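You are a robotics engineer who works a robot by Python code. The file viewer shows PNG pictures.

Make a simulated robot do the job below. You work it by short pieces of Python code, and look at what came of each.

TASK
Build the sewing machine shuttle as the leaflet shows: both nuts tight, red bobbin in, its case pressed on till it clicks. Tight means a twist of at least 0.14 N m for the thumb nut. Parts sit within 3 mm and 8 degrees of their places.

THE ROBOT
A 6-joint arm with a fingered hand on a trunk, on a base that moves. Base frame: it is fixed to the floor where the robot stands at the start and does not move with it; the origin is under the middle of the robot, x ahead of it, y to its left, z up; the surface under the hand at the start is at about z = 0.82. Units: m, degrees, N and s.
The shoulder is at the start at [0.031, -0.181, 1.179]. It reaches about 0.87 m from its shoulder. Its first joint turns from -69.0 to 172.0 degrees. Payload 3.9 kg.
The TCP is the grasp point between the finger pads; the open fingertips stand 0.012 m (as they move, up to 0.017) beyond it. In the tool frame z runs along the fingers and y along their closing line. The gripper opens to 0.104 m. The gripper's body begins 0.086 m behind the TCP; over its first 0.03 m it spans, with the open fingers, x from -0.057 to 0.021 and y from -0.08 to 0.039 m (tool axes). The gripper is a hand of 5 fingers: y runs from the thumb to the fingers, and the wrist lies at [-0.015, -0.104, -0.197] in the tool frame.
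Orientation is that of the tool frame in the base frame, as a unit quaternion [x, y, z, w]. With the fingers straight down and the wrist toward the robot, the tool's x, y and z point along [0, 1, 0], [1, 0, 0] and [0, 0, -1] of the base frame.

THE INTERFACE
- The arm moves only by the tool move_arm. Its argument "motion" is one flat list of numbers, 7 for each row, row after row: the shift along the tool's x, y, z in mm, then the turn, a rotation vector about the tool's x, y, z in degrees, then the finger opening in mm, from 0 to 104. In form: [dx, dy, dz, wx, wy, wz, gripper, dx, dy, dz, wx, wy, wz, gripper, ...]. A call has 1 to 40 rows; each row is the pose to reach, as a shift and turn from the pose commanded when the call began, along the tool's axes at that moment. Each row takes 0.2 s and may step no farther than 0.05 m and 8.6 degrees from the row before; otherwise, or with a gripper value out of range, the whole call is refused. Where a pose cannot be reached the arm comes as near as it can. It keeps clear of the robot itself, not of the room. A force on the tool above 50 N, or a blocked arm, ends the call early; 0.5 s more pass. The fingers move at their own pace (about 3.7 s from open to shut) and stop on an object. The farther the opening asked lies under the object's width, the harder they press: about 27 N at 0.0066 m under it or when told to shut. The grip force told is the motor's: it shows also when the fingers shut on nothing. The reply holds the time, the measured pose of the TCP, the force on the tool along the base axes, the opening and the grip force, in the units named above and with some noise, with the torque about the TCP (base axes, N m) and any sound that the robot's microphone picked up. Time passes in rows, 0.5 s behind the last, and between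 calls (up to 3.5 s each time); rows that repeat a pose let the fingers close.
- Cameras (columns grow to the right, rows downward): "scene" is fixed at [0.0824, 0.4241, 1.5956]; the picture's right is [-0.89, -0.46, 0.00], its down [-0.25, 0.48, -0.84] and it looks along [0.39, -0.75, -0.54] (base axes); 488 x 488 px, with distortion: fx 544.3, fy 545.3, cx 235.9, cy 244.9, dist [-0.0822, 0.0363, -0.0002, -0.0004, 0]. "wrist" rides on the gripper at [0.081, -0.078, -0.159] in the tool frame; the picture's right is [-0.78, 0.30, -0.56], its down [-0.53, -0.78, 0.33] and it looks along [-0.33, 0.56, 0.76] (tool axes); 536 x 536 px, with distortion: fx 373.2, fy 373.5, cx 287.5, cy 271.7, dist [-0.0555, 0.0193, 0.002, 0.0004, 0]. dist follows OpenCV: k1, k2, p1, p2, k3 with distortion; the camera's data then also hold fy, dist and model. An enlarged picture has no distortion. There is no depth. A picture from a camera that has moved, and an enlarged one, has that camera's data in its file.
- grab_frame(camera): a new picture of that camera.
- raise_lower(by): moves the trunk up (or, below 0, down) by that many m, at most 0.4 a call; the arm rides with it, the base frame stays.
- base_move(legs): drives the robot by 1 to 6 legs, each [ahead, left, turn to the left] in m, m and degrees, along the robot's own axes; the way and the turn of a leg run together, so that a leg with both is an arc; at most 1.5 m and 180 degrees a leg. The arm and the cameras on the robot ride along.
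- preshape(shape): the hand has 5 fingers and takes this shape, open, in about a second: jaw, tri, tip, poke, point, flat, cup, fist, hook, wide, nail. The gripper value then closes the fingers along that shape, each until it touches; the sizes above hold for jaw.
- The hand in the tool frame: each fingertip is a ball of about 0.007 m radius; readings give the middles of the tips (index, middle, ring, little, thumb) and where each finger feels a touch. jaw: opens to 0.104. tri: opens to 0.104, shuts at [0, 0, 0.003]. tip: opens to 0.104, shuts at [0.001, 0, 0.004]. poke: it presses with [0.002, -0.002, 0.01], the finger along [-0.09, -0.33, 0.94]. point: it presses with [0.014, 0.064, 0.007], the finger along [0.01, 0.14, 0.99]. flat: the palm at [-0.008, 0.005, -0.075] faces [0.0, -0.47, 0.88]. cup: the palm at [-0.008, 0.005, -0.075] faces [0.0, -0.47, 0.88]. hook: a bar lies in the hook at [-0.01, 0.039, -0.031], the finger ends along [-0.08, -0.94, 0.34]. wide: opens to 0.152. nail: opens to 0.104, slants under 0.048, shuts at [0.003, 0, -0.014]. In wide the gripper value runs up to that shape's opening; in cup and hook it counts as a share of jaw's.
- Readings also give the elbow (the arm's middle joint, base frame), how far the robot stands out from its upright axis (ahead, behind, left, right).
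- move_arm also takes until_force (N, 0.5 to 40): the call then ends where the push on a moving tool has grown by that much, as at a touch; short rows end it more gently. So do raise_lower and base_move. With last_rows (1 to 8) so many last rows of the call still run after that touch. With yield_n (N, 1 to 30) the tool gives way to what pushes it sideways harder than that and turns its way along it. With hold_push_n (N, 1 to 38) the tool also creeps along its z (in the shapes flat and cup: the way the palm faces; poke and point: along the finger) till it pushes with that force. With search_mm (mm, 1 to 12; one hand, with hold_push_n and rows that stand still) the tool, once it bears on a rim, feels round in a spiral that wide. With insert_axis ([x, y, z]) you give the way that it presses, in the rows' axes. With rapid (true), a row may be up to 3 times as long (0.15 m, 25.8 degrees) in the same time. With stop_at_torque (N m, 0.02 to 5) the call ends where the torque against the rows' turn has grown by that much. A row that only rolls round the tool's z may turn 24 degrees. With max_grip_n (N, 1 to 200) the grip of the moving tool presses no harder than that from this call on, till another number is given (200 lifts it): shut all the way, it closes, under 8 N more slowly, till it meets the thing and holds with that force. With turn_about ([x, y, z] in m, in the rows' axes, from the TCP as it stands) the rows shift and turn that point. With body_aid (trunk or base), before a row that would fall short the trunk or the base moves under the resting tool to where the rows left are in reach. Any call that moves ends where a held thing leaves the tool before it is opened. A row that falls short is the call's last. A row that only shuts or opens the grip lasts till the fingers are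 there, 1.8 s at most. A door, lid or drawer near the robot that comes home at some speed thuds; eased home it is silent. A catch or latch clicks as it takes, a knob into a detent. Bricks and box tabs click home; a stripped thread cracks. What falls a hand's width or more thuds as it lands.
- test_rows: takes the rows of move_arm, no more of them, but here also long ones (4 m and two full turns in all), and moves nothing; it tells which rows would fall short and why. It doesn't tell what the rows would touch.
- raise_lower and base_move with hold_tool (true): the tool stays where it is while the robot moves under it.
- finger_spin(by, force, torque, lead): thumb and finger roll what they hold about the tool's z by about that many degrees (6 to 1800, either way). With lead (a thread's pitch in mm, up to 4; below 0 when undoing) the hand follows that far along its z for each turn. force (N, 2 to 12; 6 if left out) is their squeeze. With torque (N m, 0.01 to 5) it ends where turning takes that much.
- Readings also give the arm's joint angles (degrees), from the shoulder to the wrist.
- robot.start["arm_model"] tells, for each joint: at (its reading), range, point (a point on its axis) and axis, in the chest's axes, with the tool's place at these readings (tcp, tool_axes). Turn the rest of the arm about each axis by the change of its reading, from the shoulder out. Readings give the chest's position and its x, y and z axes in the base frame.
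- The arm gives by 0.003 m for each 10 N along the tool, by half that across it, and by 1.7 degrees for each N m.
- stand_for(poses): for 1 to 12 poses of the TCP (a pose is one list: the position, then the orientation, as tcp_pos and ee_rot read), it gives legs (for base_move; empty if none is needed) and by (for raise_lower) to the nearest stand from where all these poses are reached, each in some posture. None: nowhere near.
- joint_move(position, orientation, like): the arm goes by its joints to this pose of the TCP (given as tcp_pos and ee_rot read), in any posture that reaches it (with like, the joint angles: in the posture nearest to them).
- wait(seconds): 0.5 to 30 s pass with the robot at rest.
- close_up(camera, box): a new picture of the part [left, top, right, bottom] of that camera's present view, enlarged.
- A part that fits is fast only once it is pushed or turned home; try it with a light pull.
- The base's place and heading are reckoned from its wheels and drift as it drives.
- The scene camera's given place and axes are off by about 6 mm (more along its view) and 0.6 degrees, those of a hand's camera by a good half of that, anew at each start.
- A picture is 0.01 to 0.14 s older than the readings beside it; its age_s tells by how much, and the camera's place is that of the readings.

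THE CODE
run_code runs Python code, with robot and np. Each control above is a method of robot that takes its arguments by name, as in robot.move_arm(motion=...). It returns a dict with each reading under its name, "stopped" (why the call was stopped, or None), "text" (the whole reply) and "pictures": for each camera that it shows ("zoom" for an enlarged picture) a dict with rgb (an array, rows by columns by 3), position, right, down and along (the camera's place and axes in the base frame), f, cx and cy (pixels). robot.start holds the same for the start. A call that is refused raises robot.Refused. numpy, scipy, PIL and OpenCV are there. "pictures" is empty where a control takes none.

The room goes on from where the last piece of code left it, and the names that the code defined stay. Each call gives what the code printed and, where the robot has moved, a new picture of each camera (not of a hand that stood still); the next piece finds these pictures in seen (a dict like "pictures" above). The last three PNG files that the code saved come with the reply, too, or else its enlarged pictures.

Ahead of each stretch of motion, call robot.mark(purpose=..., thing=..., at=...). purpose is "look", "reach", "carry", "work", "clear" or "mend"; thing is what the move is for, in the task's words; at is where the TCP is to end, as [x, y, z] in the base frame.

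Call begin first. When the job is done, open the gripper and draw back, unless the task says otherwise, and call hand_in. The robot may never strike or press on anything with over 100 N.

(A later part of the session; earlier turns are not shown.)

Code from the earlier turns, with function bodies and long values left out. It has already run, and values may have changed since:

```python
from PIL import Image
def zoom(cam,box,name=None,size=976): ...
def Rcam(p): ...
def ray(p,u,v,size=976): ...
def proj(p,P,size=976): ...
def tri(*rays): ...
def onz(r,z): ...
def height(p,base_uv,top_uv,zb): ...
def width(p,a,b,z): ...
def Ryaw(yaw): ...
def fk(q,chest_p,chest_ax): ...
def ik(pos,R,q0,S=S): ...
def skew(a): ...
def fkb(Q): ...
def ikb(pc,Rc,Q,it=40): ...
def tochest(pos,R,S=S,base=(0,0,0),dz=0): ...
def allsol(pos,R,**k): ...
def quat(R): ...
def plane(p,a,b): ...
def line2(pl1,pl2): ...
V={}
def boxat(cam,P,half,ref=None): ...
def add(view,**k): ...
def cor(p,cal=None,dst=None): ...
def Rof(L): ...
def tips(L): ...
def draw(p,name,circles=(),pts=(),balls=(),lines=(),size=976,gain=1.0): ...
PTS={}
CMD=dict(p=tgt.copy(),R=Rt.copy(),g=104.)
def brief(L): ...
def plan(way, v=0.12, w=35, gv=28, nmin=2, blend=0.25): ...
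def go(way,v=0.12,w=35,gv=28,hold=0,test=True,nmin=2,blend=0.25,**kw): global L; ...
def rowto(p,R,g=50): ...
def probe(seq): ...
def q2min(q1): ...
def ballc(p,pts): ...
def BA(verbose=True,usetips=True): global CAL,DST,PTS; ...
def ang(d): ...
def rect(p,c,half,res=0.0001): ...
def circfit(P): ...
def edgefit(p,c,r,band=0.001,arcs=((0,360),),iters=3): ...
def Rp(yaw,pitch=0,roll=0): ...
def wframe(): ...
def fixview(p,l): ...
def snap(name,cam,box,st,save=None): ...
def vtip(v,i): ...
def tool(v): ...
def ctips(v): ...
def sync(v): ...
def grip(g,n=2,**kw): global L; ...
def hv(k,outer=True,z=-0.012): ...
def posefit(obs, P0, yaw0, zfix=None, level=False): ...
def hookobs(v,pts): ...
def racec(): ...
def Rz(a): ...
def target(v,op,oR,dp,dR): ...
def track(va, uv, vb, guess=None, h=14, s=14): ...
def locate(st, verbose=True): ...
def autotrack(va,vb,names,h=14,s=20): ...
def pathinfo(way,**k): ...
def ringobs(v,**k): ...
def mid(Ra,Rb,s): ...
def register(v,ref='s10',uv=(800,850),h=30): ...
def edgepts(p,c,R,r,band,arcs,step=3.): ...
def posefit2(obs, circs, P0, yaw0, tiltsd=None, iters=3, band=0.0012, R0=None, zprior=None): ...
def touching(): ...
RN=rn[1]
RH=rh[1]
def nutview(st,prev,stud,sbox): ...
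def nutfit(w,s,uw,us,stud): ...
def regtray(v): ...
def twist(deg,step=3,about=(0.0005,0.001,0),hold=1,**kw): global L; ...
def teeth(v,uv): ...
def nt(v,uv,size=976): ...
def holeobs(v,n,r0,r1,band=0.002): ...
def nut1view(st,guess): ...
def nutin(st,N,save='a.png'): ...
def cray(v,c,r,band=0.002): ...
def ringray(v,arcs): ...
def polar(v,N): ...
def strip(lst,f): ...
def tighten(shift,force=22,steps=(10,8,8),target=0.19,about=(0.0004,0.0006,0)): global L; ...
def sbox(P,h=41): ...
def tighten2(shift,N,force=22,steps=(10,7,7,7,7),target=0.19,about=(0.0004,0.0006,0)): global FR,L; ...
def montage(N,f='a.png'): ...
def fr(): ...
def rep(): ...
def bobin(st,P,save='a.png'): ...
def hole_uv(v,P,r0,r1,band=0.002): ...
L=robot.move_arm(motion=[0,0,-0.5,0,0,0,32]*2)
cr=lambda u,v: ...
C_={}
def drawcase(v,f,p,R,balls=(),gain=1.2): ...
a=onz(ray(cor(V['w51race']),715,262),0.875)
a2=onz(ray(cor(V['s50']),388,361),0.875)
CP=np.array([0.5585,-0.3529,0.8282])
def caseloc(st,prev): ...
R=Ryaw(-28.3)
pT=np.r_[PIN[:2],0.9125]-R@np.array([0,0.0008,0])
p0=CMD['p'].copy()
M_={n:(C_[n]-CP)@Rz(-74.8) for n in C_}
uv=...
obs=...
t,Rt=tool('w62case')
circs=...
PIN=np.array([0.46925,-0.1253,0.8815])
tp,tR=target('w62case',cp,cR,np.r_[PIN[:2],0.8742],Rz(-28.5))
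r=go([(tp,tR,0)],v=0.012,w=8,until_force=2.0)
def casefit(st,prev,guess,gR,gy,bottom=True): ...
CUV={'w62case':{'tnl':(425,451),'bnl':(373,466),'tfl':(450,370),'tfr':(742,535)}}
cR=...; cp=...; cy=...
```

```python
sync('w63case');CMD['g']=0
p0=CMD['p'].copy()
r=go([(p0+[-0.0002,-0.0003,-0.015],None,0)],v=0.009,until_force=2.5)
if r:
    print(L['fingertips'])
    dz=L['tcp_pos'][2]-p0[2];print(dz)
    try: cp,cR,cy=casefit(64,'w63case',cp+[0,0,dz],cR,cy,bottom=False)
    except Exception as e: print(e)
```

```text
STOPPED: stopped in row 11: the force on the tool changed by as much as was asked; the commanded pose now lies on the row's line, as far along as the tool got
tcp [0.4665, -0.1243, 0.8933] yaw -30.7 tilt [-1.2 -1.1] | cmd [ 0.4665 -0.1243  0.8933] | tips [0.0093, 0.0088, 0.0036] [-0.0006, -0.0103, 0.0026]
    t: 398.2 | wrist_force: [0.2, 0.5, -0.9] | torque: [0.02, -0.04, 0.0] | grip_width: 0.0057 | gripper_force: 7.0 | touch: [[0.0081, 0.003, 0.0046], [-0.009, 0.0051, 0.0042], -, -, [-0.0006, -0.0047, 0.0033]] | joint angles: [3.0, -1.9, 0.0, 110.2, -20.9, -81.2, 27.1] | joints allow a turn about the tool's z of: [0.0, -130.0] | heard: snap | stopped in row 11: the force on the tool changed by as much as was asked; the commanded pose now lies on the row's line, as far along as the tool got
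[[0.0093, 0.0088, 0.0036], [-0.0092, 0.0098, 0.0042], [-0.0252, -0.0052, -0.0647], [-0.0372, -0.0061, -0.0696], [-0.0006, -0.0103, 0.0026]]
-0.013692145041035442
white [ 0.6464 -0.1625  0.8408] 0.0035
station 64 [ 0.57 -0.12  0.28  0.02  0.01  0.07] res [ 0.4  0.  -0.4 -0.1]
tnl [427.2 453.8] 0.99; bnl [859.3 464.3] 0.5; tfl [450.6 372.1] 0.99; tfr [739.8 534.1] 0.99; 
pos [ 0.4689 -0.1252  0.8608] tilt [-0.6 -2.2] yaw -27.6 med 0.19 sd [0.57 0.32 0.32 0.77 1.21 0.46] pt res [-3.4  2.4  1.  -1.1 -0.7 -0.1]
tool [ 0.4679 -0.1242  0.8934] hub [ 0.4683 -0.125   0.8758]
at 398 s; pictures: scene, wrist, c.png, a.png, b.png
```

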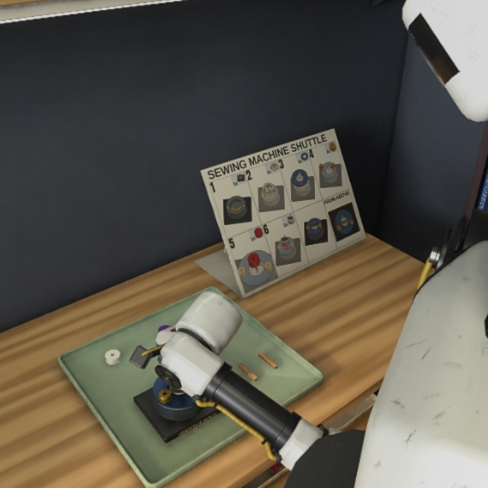

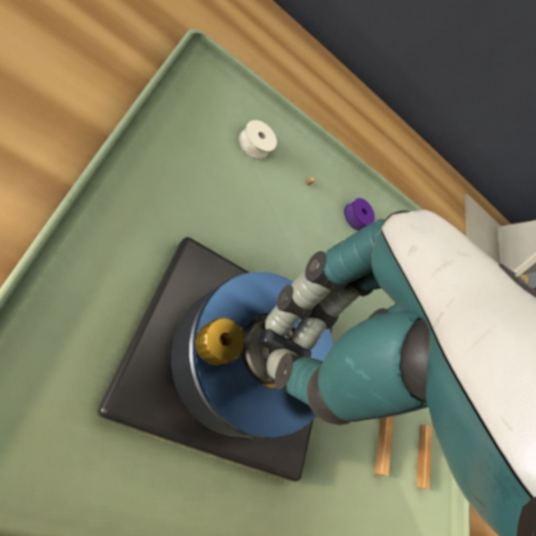

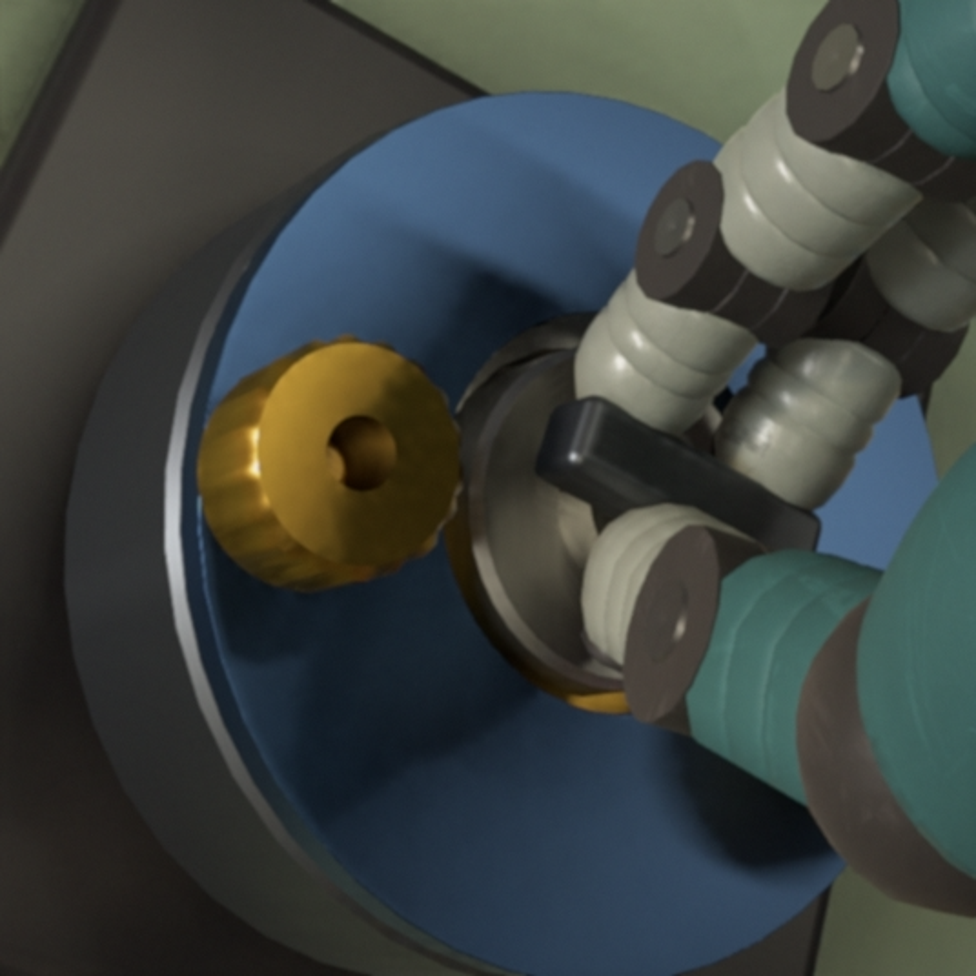

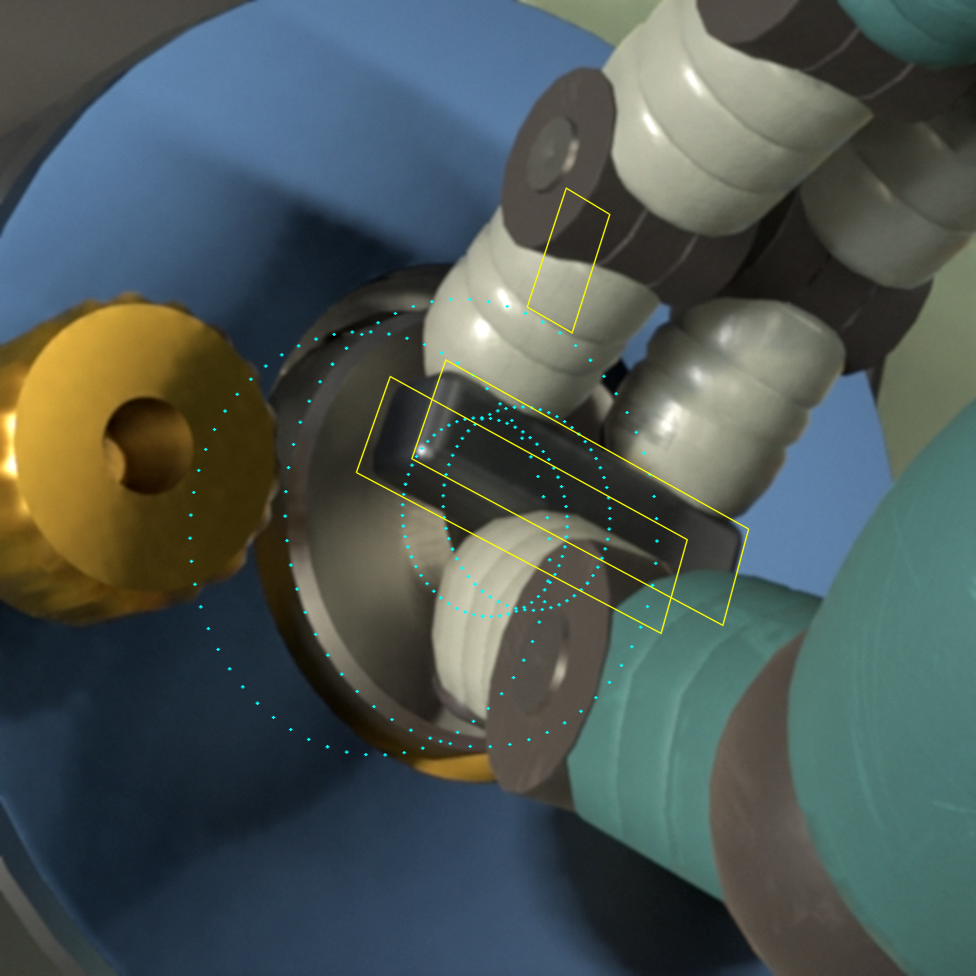

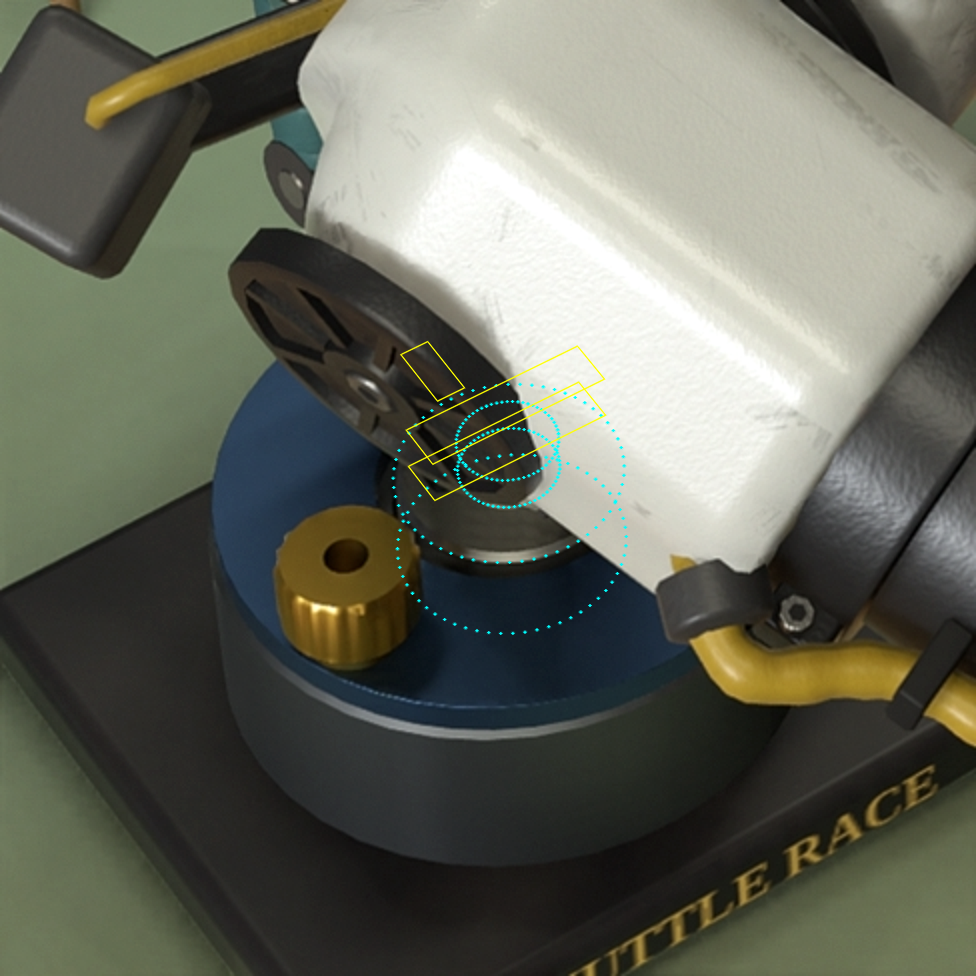

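```python
sync('w64case');CMD['g']=0
p0=CMD['p'].copy()
robot.mark(purpose='work',thing='bobbin case',at=(p0-[0,0,0.001]).round(4).tolist())
r=go([(p0+[0.0005,0,-0.0025],None,0)],v=0.004,until_force=5,max_grip_n=9,hold=2)
print(L['fingertips'])
snap('w65case','wrist',[205,275,345,415],65,'a.png')
A=V['w64case']['rgb'];B_=V['w65case']['rgb']
Image.fromarray(np.dstack([A[:,:,1],B_[:,:,1],B_[:,:,1]])).resize((976,976),Image.BICUBIC).save('b.png')
```

```text
tcp [0.4666, -0.1251, 0.893] yaw -30.7 tilt [-1. -1.] | cmd [ 0.4684 -0.1242  0.8909] | tips [0.0088, 0.0075, 0.0037] [0.0002, -0.0099, 0.0017]
    t: 399.8 | wrist_force: [0.3, 0.6, 2.8] | mean force: [0.31, -0.2, 2.88] | torque: [0.05, -0.01, -0.01] | grip_width: 0.0056 | gripper_force: 8.8 | touch: [[0.0089, 0.0028, 0.0036], [-0.009, 0.0038, 0.0019], -, -, [0.0005, -0.0045, 0.004]] | joint angles: [3.1, -1.9, 0.0, 109.9, -20.9, -80.9, 27.3] | joints allow a turn about the tool's z of: [0.0, -130.0]
[[0.0088, 0.0075, 0.0037], [-0.0092, 0.0106, 0.0029], [-0.0252, -0.0052, -0.0647], [-0.0372, -0.0061, -0.0696], [0.0002, -0.0099, 0.0017]]
at 400 s; pictures: scene, wrist, a.png, b.png
```

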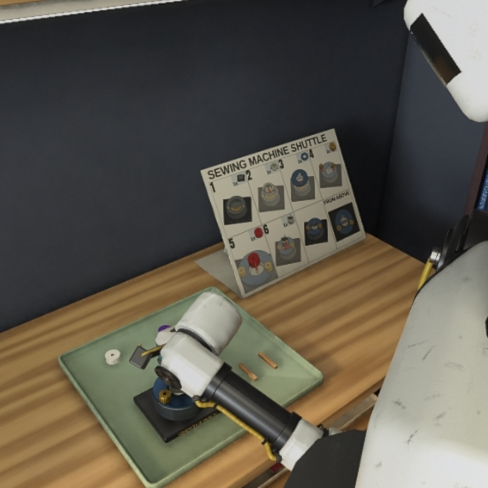

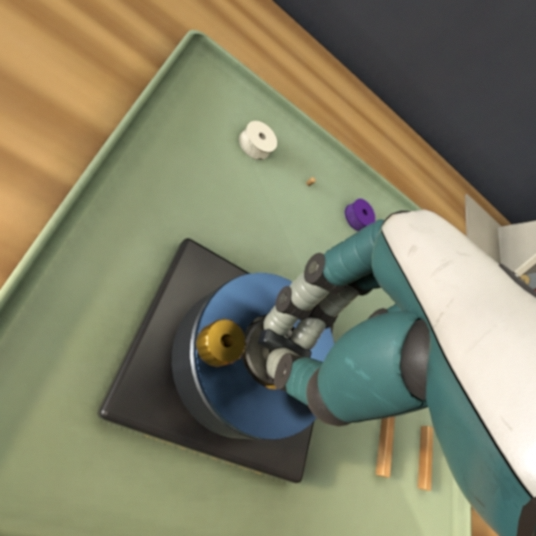

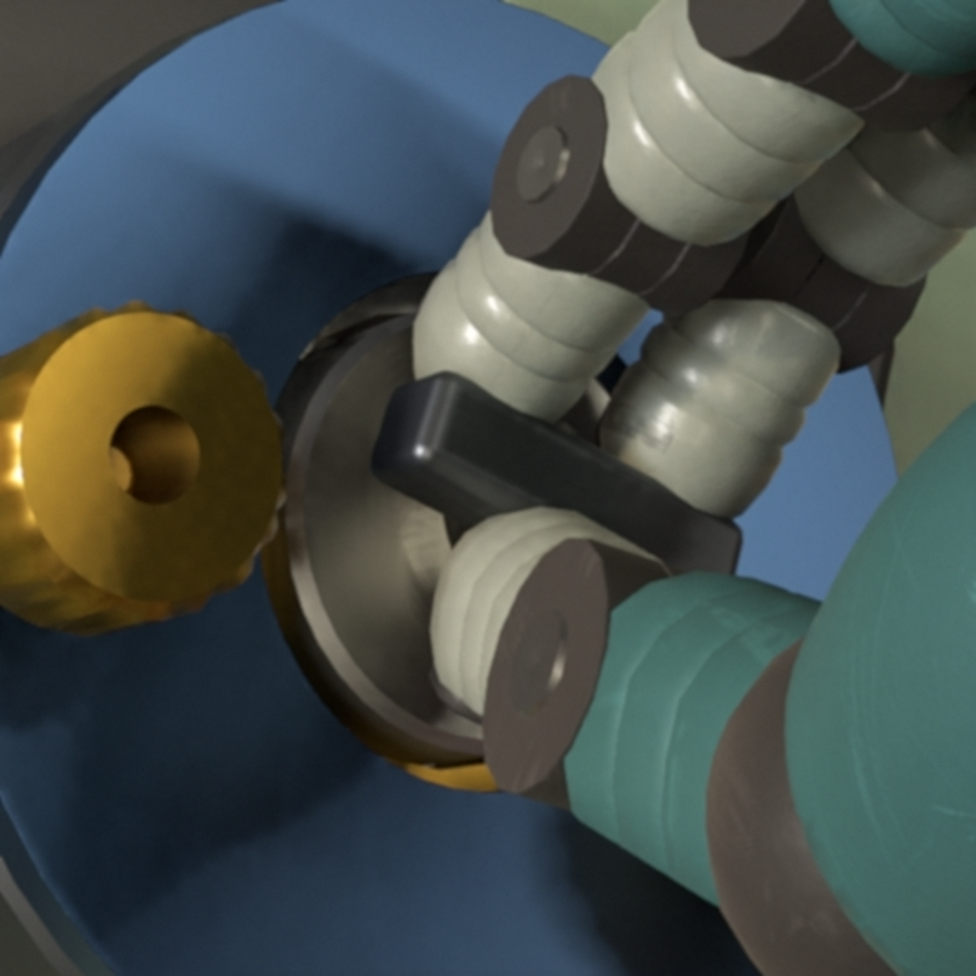

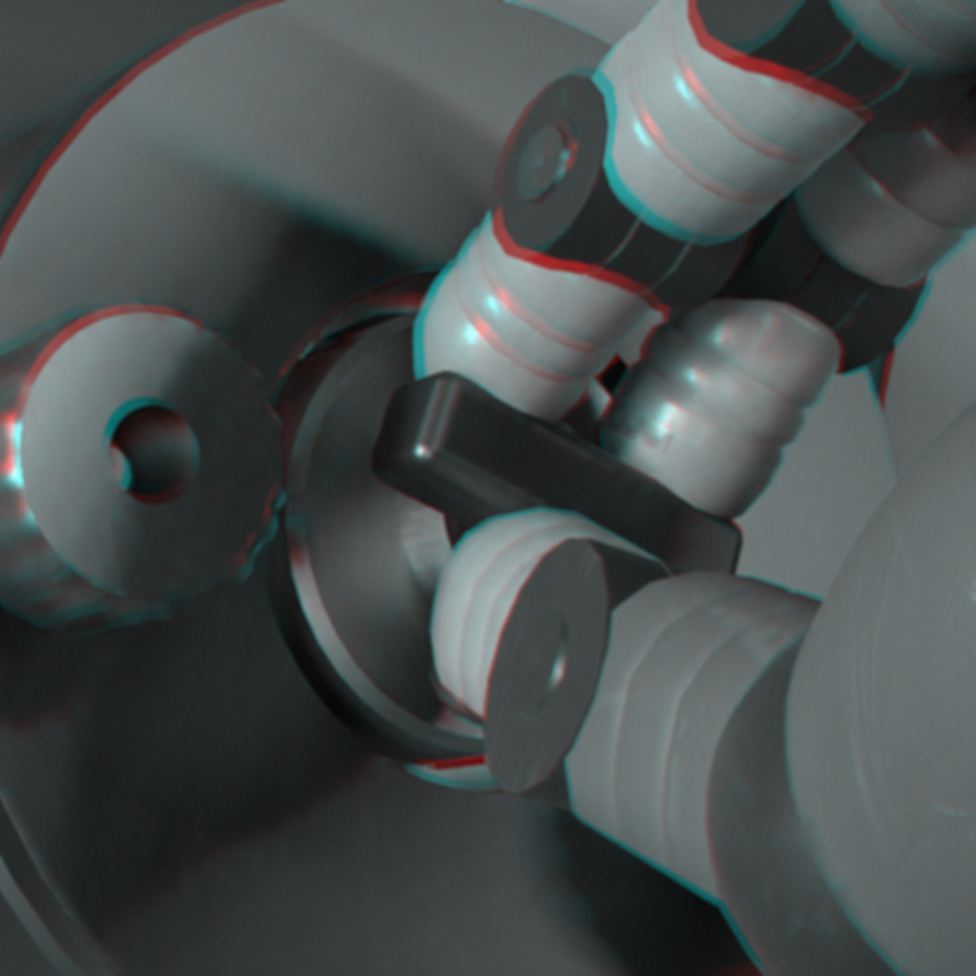

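```python
p0=CMD['p'].copy()
r=go([(p0+[0,0,0.0032],None,0)],v=0.005,hold=3)
print(L['fingertips'])
snap('w66case','wrist',[205,275,345,415],66,'a.png')
snap('s66','scene',[135,345,220,430],66,'b.png');regtray('s66')
```

```text
tcp [0.468, -0.1261, 0.8926] yaw -30.7 tilt [-1.2 -1.1] | cmd [ 0.4684 -0.1242  0.8941] | tips [0.0088, 0.0075, 0.0037] [-0.0002, -0.0096, 0.003]
    t: 401.4 | wrist_force: [0.0, 0.4, -0.7] | mean force: [0.15, 0.13, -1.3] | torque: [0.01, 0.01, 0.03] | grip_width: 0.0049 | gripper_force: 9.3 | touch: [[0.0092, 0.0031, 0.0039], [-0.0089, 0.0033, 0.0034], -, -, [0.0014, -0.0049, 0.003]] | joint angles: [3.2, -1.8, 0.0, 110.0, -20.7, -81.2, 27.2] | joints allow a turn about the tool's z of: [0.0, -130.0]
[[0.0088, 0.0075, 0.0037], [-0.0095, 0.0093, 0.0043], [-0.0252, -0.0052, -0.0647], [-0.0372, -0.0061, -0.0696], [-0.0002, -0.0096, 0.003]]
at 401 s; pictures: scene, wrist, a.png, b.png
```

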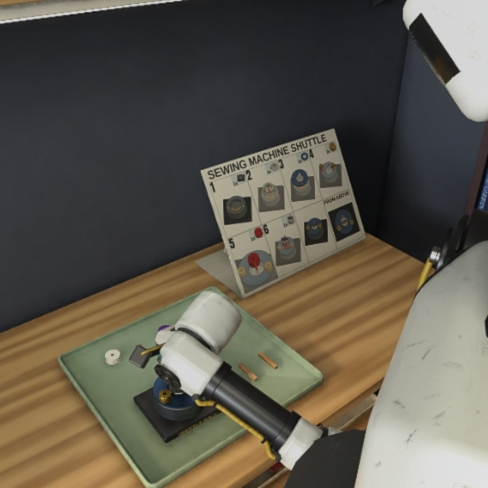

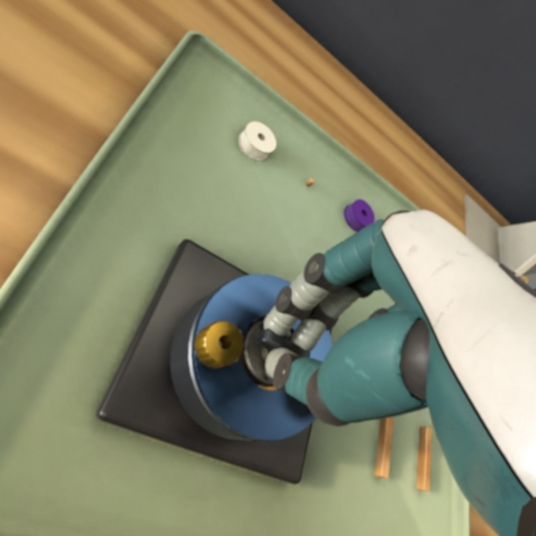

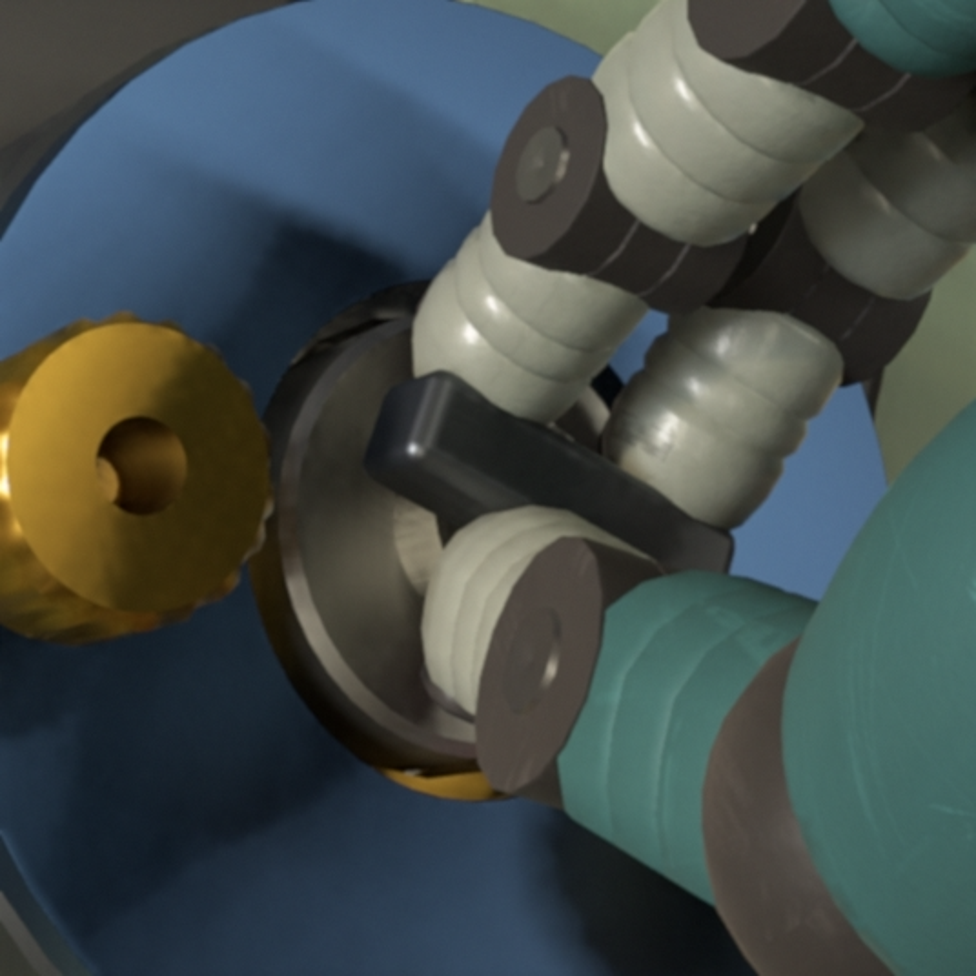

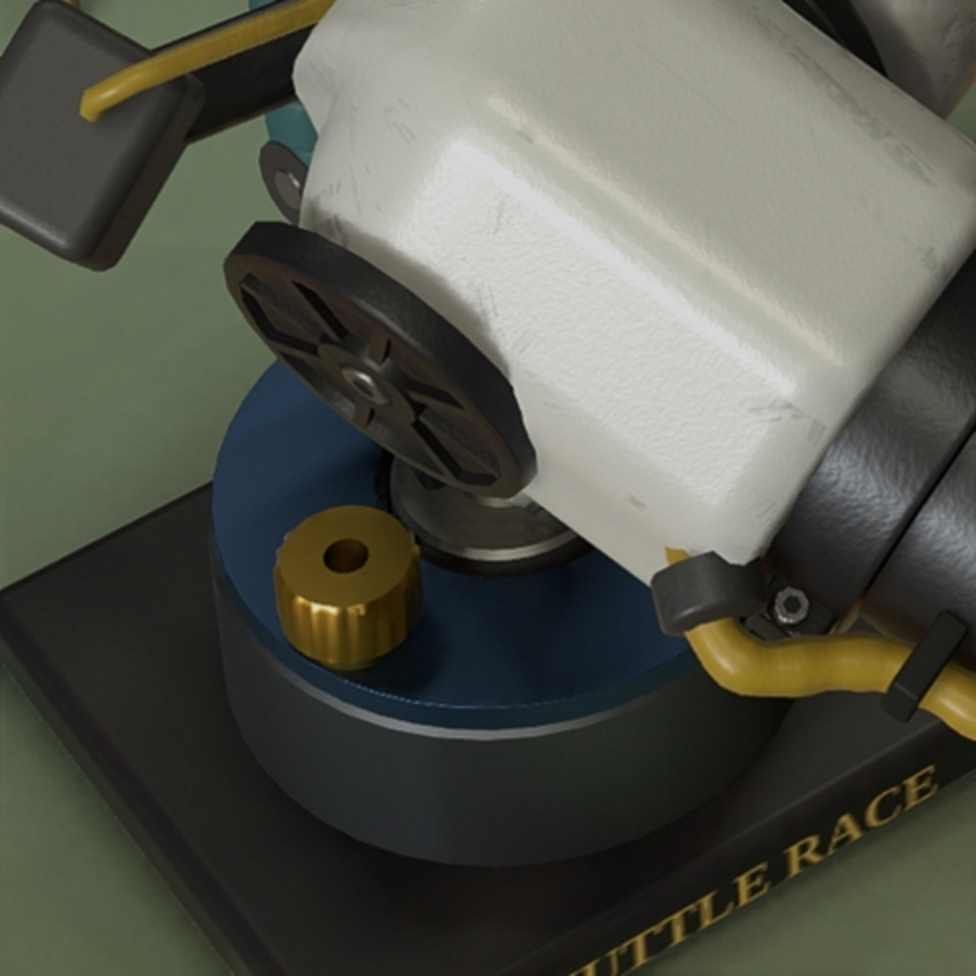

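```python
p0=CMD['p'].copy()
r=go([(p0+[0,0,0.0009],None,0)],v=0.005,hold=3)
print(L['fingertips'])
snap('w67case','wrist',[205,275,345,415],67,'a.png')
snap('s67','scene',[135,345,220,430],67,'b.png');regtray('s67')
```

```text
tcp [0.468, -0.1241, 0.8938] yaw -30.7 tilt [-1.2 -1.1] | cmd [ 0.4684 -0.1242  0.895 ] | tips [0.0088, 0.0075, 0.0037] [-0.0002, -0.0096, 0.003]
    t: 402.9 | wrist_force: [0.2, 0.3, -2.5] | mean force: [-0.17, -0.01, -2.09] | torque: [0.0, 0.01, 0.04] | grip_width: 0.0049 | gripper_force: 9.1 | touch: [[0.0094, 0.0037, 0.0045], [-0.0087, 0.0042, 0.0031], -, -, [0.001, -0.0054, 0.0034]] | joint angles: [3.3, -1.8, 0.0, 110.1, -20.7, -81.4, 27.1] | joints allow a turn about the tool's z of: [0.0, -130.0]
[[0.0088, 0.0075, 0.0037], [-0.0095, 0.0093, 0.0043], [-0.0252, -0.0052, -0.0647], [-0.0372, -0.0061, -0.0696], [-0.0002, -0.0096, 0.003]]
at 403 s; pictures: scene, wrist, a.png, b.png
```

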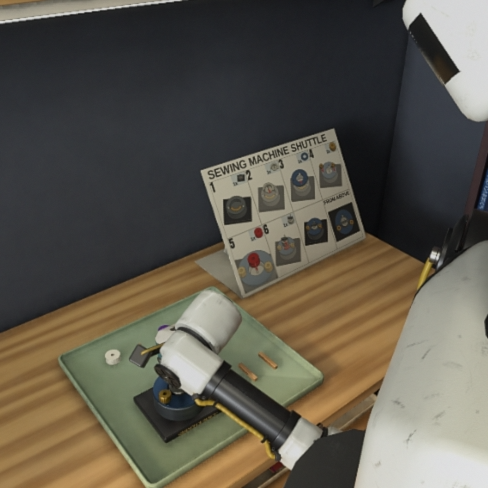

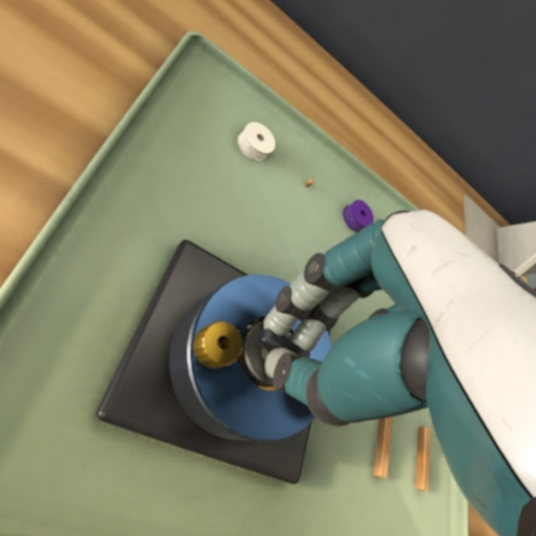

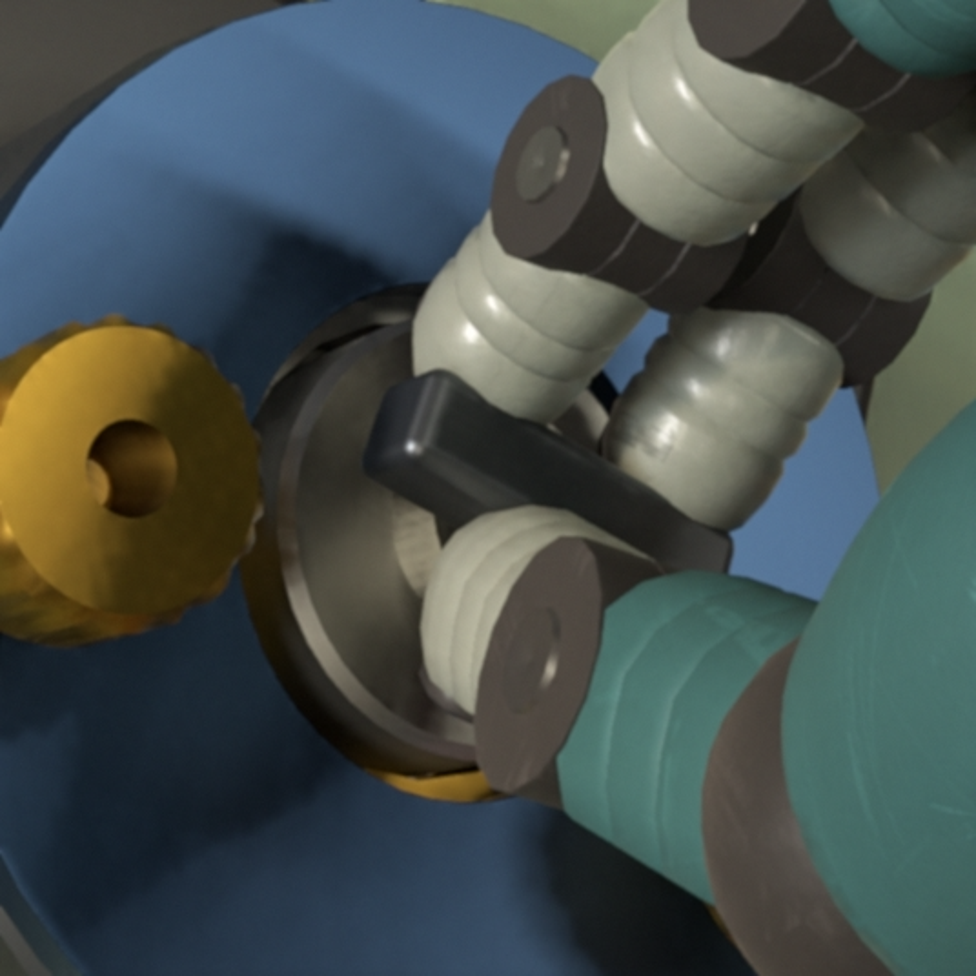

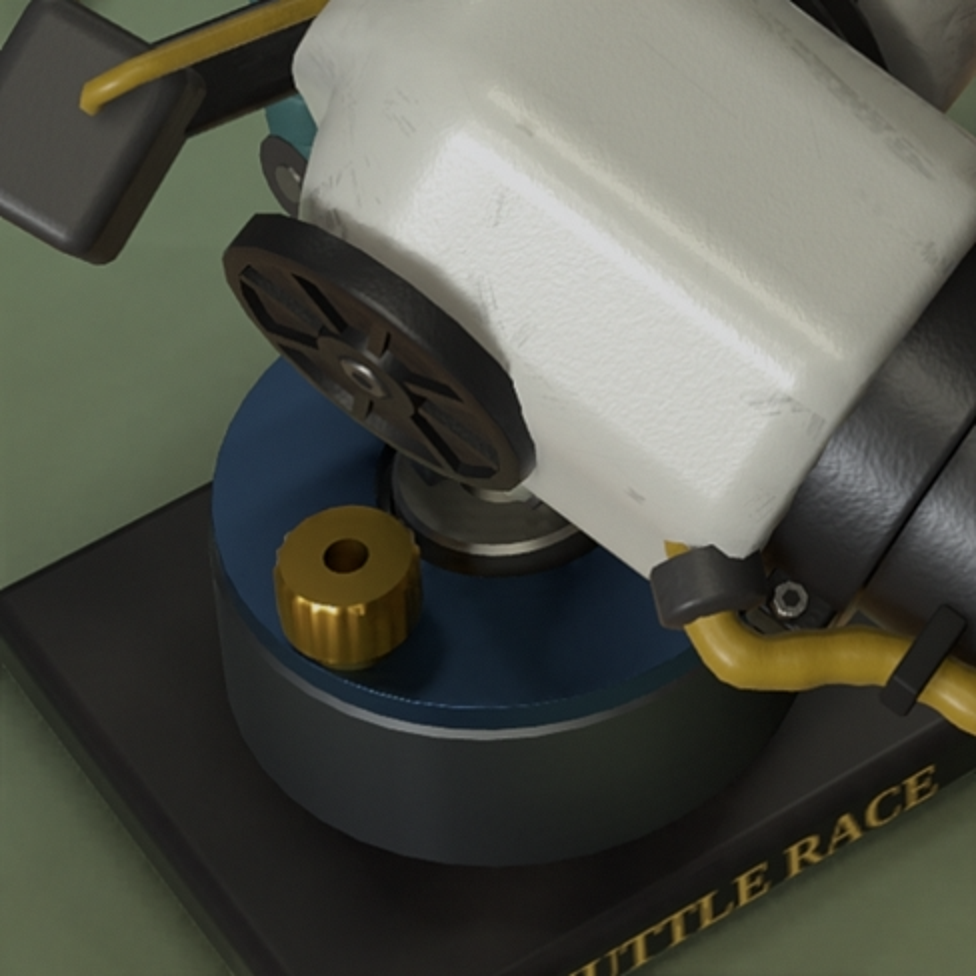

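```python
print([(j['at'],j['range']) for j in robot.start['arm_model']['joints']] if isinstance(robot.start['arm_model'],dict) and 'joints' in robot.start['arm_model'] else robot.start['arm_model'])
p0=CMD['p'].copy()
way=[(p0+[0,0,0.022],None,34,0.05),(np.array([0.485,-0.225,0.975]),Rp(-12,12,0),70,0.12)]
go(way,test='only')
try: pathinfo(way)
except Exception as e: print(e)
print(Rp(-12,12,0))
```

```text
{'at': [54.47, 121.43, 0.0, 100.73, 122.94, -97.28, 9.11], 'range': [[-66.0, 170.0], [-23.0, 147.0], [0.0, 0.0], [2.0, 144.0], [-164.0, 164.0], [-115.0, 115.0], [-172.0, 172.0]], 'point': [[0.0405, -0.1069, 0.0015], [0.0405, -0.1766, 0.0018], [-0.0016, -0.2611, 0.0323], [-0.0826, -0.4584, 0.1276], [-0.0287, -0.4677, 0.2131], [0.1126, -0.4953, 0.3729], [0.149, -0.4956, 0.3317]], 'axis': [[-0.0003, -1.0, 0.004], [-0.5816, -0.0031, -0.8134], [0.0, 0.0, 0.0], [-0.6939, 0.5237, 0.4942], [0.6505, 0.1617, 0.7421], [0.1182, -0.9867, 0.1113], [0.6618, -0.0053, -0.7497]], 'slides': [False, False, False, False, False, False, False], 'tcp': [0.232, -0.4816, 0.1842], 'tool_axes': [[0.0005, 1.0, -0.0067], [0.997, 0.0, 0.0773], [0.0773, -0.0067, -0.997]]}
TEST every row is in reach
fingertips at the last pose, as now bent (base frame): [[0.493, -0.219, 0.968], [0.491, -0.237, 0.968], [0.488, -0.252, 1.039], [0.485, -0.264, 1.044], [0.474, -0.224, 0.973]]
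[ 0.468 -0.124  0.896] [  3.  -2. 110. -21. -82.  27.] m-1 s90 
[ 0.468 -0.124  0.899] [  4.  -2. 111. -21. -82.  27.] m-0 s90 
[ 0.468 -0.124  0.902] [  4.  -2. 111. -21. -83.  26.] m-0 s89 
[ 0.468 -0.124  0.906] [  4.  -2. 111. -21. -83.  26.] m-0 s89 
[ 0.468 -0.124  0.909] [  4.  -2. 112. -21. -84.  26.] m0 s88 
[ 0.468 -0.124  0.912] [  5.  -2. 112. -21. -85.  26.] m0 s88 
[ 0.469 -0.125  0.916] [  5.  -2. 113. -20. -86.  25.] m1 s87 
[ 0.47  -0.135  0.923] [  6.   1. 113. -16. -88.  25.] m5 s85 
[ 0.473 -0.149  0.931] [  7.   6. 114.  -9. -91.  24.] m12 s81 
[ 0.475 -0.164  0.94 ] [  9.  12. 114.  -2. -94.  24.] m18 s77 
[ 0.477 -0.179  0.949] [ 10.  17. 114.   5. -95.  23.] m25 s73 
[ 0.48  -0.194  0.957] [ 11.  22. 113.  13. -97.  23.] m31 s69 
[ 0.482 -0.209  0.966] [ 13.  27. 112.  19. -97.  22.] m36 s67 
[ 0.484 -0.221  0.973] [ 14.  31. 110.  25. -97.  21.] m40 s65 
[ 0.485 -0.225  0.975] [ 14.  32. 110.  26. -97.  21.] m41 s65 
[[ 0.2079  0.9568 -0.2034]
 [ 0.9781 -0.2034  0.0432]
 [ 0.     -0.2079 -0.9781]]
at 403 s; pictures: scene, wrist
```

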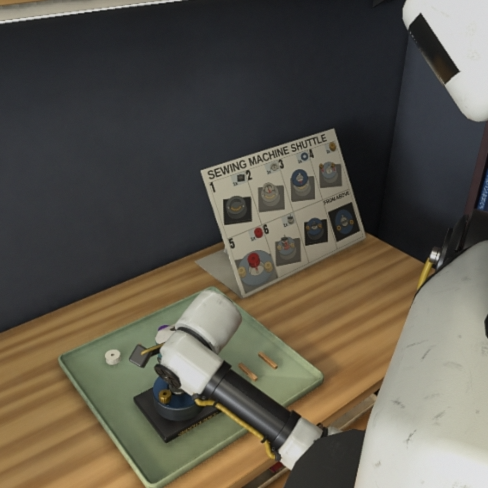

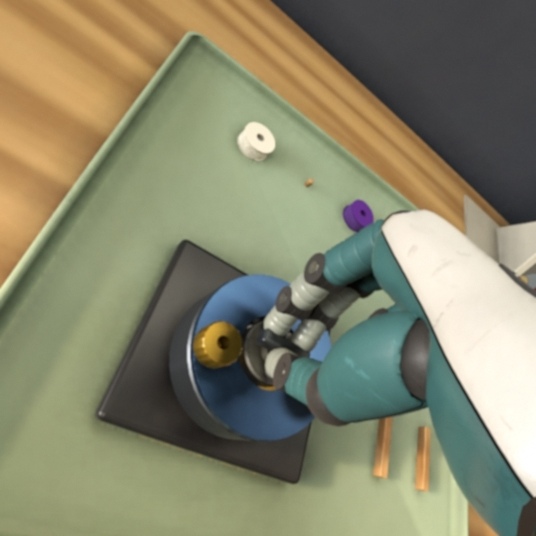

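```python
p0=CMD['p'].copy()
go([(p0+[0,0,-0.0035],None,0)],v=0.008)
pE=np.array([0.49,-0.245,0.975])
robot.mark(purpose='clear',thing='bobbin case',at=pE.tolist())
grip(22,1)
p0=CMD['p'].copy()
way=[(p0+[0,0,0.024],None,34,0.05),(pE,Rp(-12,-5,0),70,0.12)]
r=go(way)
snap('s68','scene',[135,345,220,430],68,'a.png');regtray('s68')
```

```text
tcp [0.4684, -0.1252, 0.8929] yaw -30.7 tilt [-1.1 -1.1] | cmd [ 0.4684 -0.1242  0.8915] | tips [0.0088, 0.0075, 0.0037] [-0.0005, -0.0092, 0.0017]
    t: 403.8 | wrist_force: [0.8, -0.3, 2.1] | torque: [0.03, 0.02, 0.01] | grip_width: 0.0059 | gripper_force: 8.8 | touch: [[0.0091, 0.0026, 0.0041], [-0.01, 0.0045, 0.0046], -, -, [-0.0002, -0.0061, 0.0044]] | joint angles: [3.1, -1.7, 0.0, 109.8, -20.7, -80.9, 27.3] | joints allow a turn about the tool's z of: [0.0, -130.0]
tcp [0.468, -0.1261, 0.8905] yaw -30.7 tilt [-1.2 -1.1] | cmd [ 0.4684 -0.1242  0.8915] | tips [0.0096, 0.0176, 0.0042] [0.0008, -0.0192, 0.003]
    t: 405.1 | wrist_force: [0.1, -0.1, 0.0] | mean force: [0.3, -0.1, 1.09] | torque: [-0.02, 0.02, -0.03] | grip_width: 0.0244 | gripper_force: 0.0 | joint angles: [3.0, -1.7, 0.0, 109.7, -20.7, -80.7, 27.4] | joints allow a turn about the tool's z of: [0.0, -130.0]
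tcp [0.4894, -0.246, 0.9733] yaw -12.1 tilt [ 4.6 -1.1] | cmd [ 0.49  -0.245  0.975] | tips [0.0088, 0.0427, 0.0034] [-0.0011, -0.0429, 0.002]
    t: 407.8 | wrist_force: [0.3, 0.6, 0.4] | torque: [0.0, 0.02, 0.0] | grip_width: 0.072 | gripper_force: 0.0 | joint angles: [-0.7, 41.5, 0.0, 117.0, 23.2, -72.7, 30.4] | joints allow a turn about the tool's z of: [90.0, -110.0]
at 408 s; pictures: scene, wrist, a.png
```

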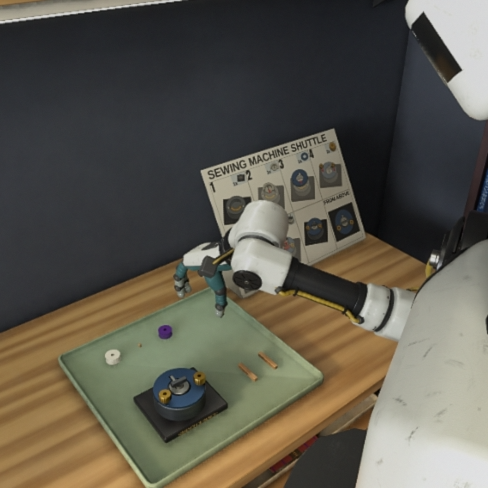

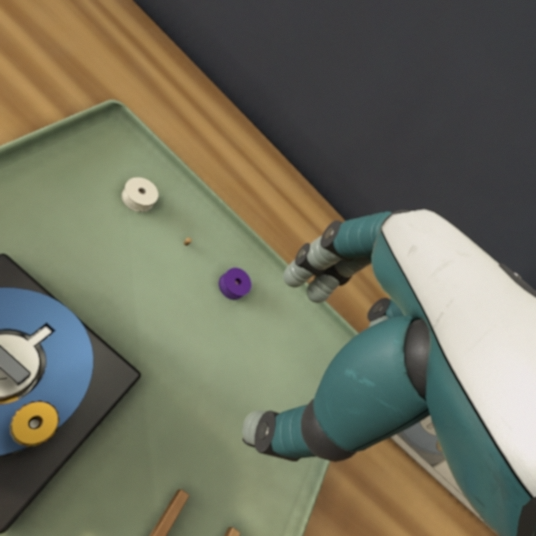

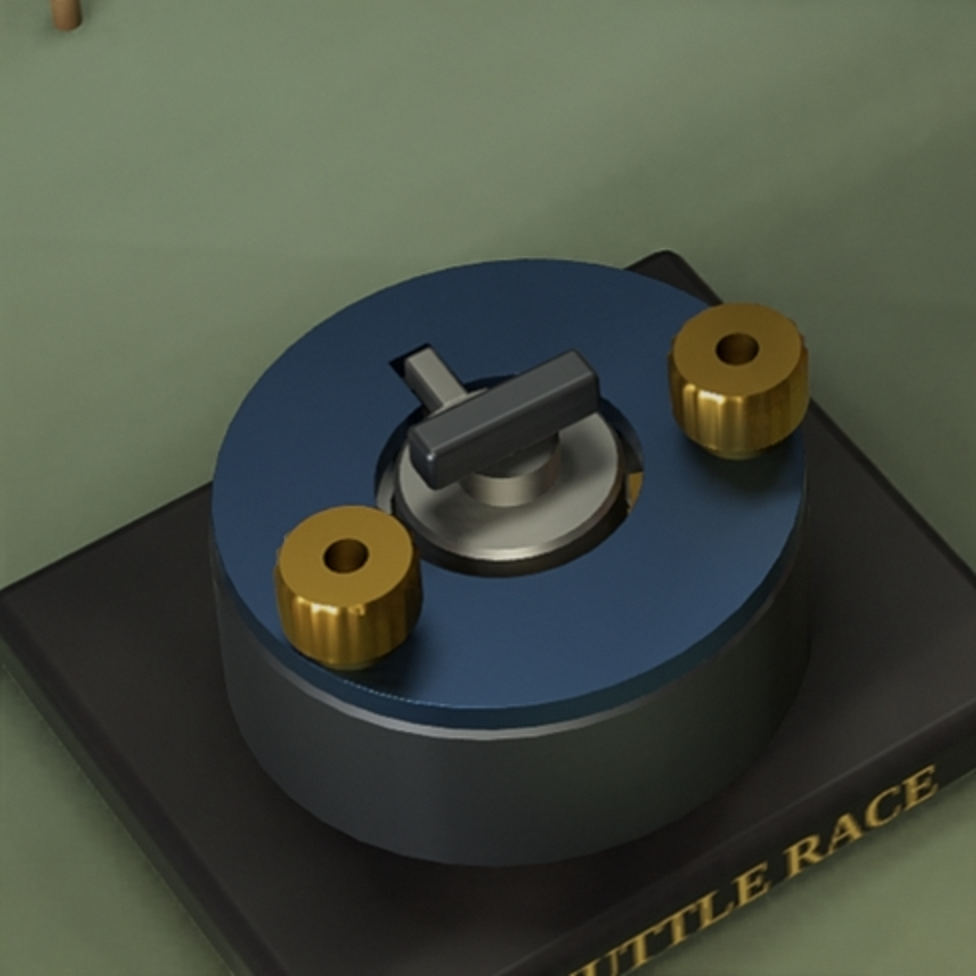

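```python
snap('w68race','wrist',[0,305,150,455],68,'c.png')
snap('w68w','wrist',[110,165,260,315],68,None);holeobs('w68w','white',0.0145,0.0035,0.003);holeobs('w68w','purple',0.0145,0.0035,0.003)
PTS['N2h']=np.array([0.4424,-0.1513,0.8912]);add('w68race',N2h=hole_uv('w68race',PTS['N2h'],RN,RH,0.003));locate(68)
obs=[('s68',M_['tnl'],(435,457)),('s68',M_['tfl'],(409,430)),('s68',M_['tfr'],(575,350)),('s68',M_['fl'],(407,355)),('s68',M_['fr'],(429,345))]
circs=[('s68',0.016,0.0176,((100,230),)),('w68race',0.017,0.0166,((-100,-45),(-10,30)))]
cp,cR,cy=posefit2(obs,circs,np.r_[PIN[:2],0.8603],-28.5,band=0.0008,iters=4)
drawcase('s68','a.png',cp,cR);drawcase('w68race','b.png',cp,cR,gain=1)
```

```text
white [ 0.6469 -0.162   0.8408] 0.00343
purple [ 0.5964 -0.2708  0.8408] 0.00342
station 68 [-0.21 -0.62  0.28  0.03 -0.03  0.05] res [ 0.4 -0.7 -1.  -0.   0.3  0.4]
pos [ 0.469  -0.1264  0.8599] tilt [-1.1 -0.5] yaw -28.0 med 0.15 sd [0.17 0.19 0.17 0.53 0.37 0.36] pt res [-0.5  0.9  1.9 -0.9 -1.1 -1.9  0.1  1.6  1.1 -0.1]
at 408 s; pictures: c.png, a.png, b.png
```

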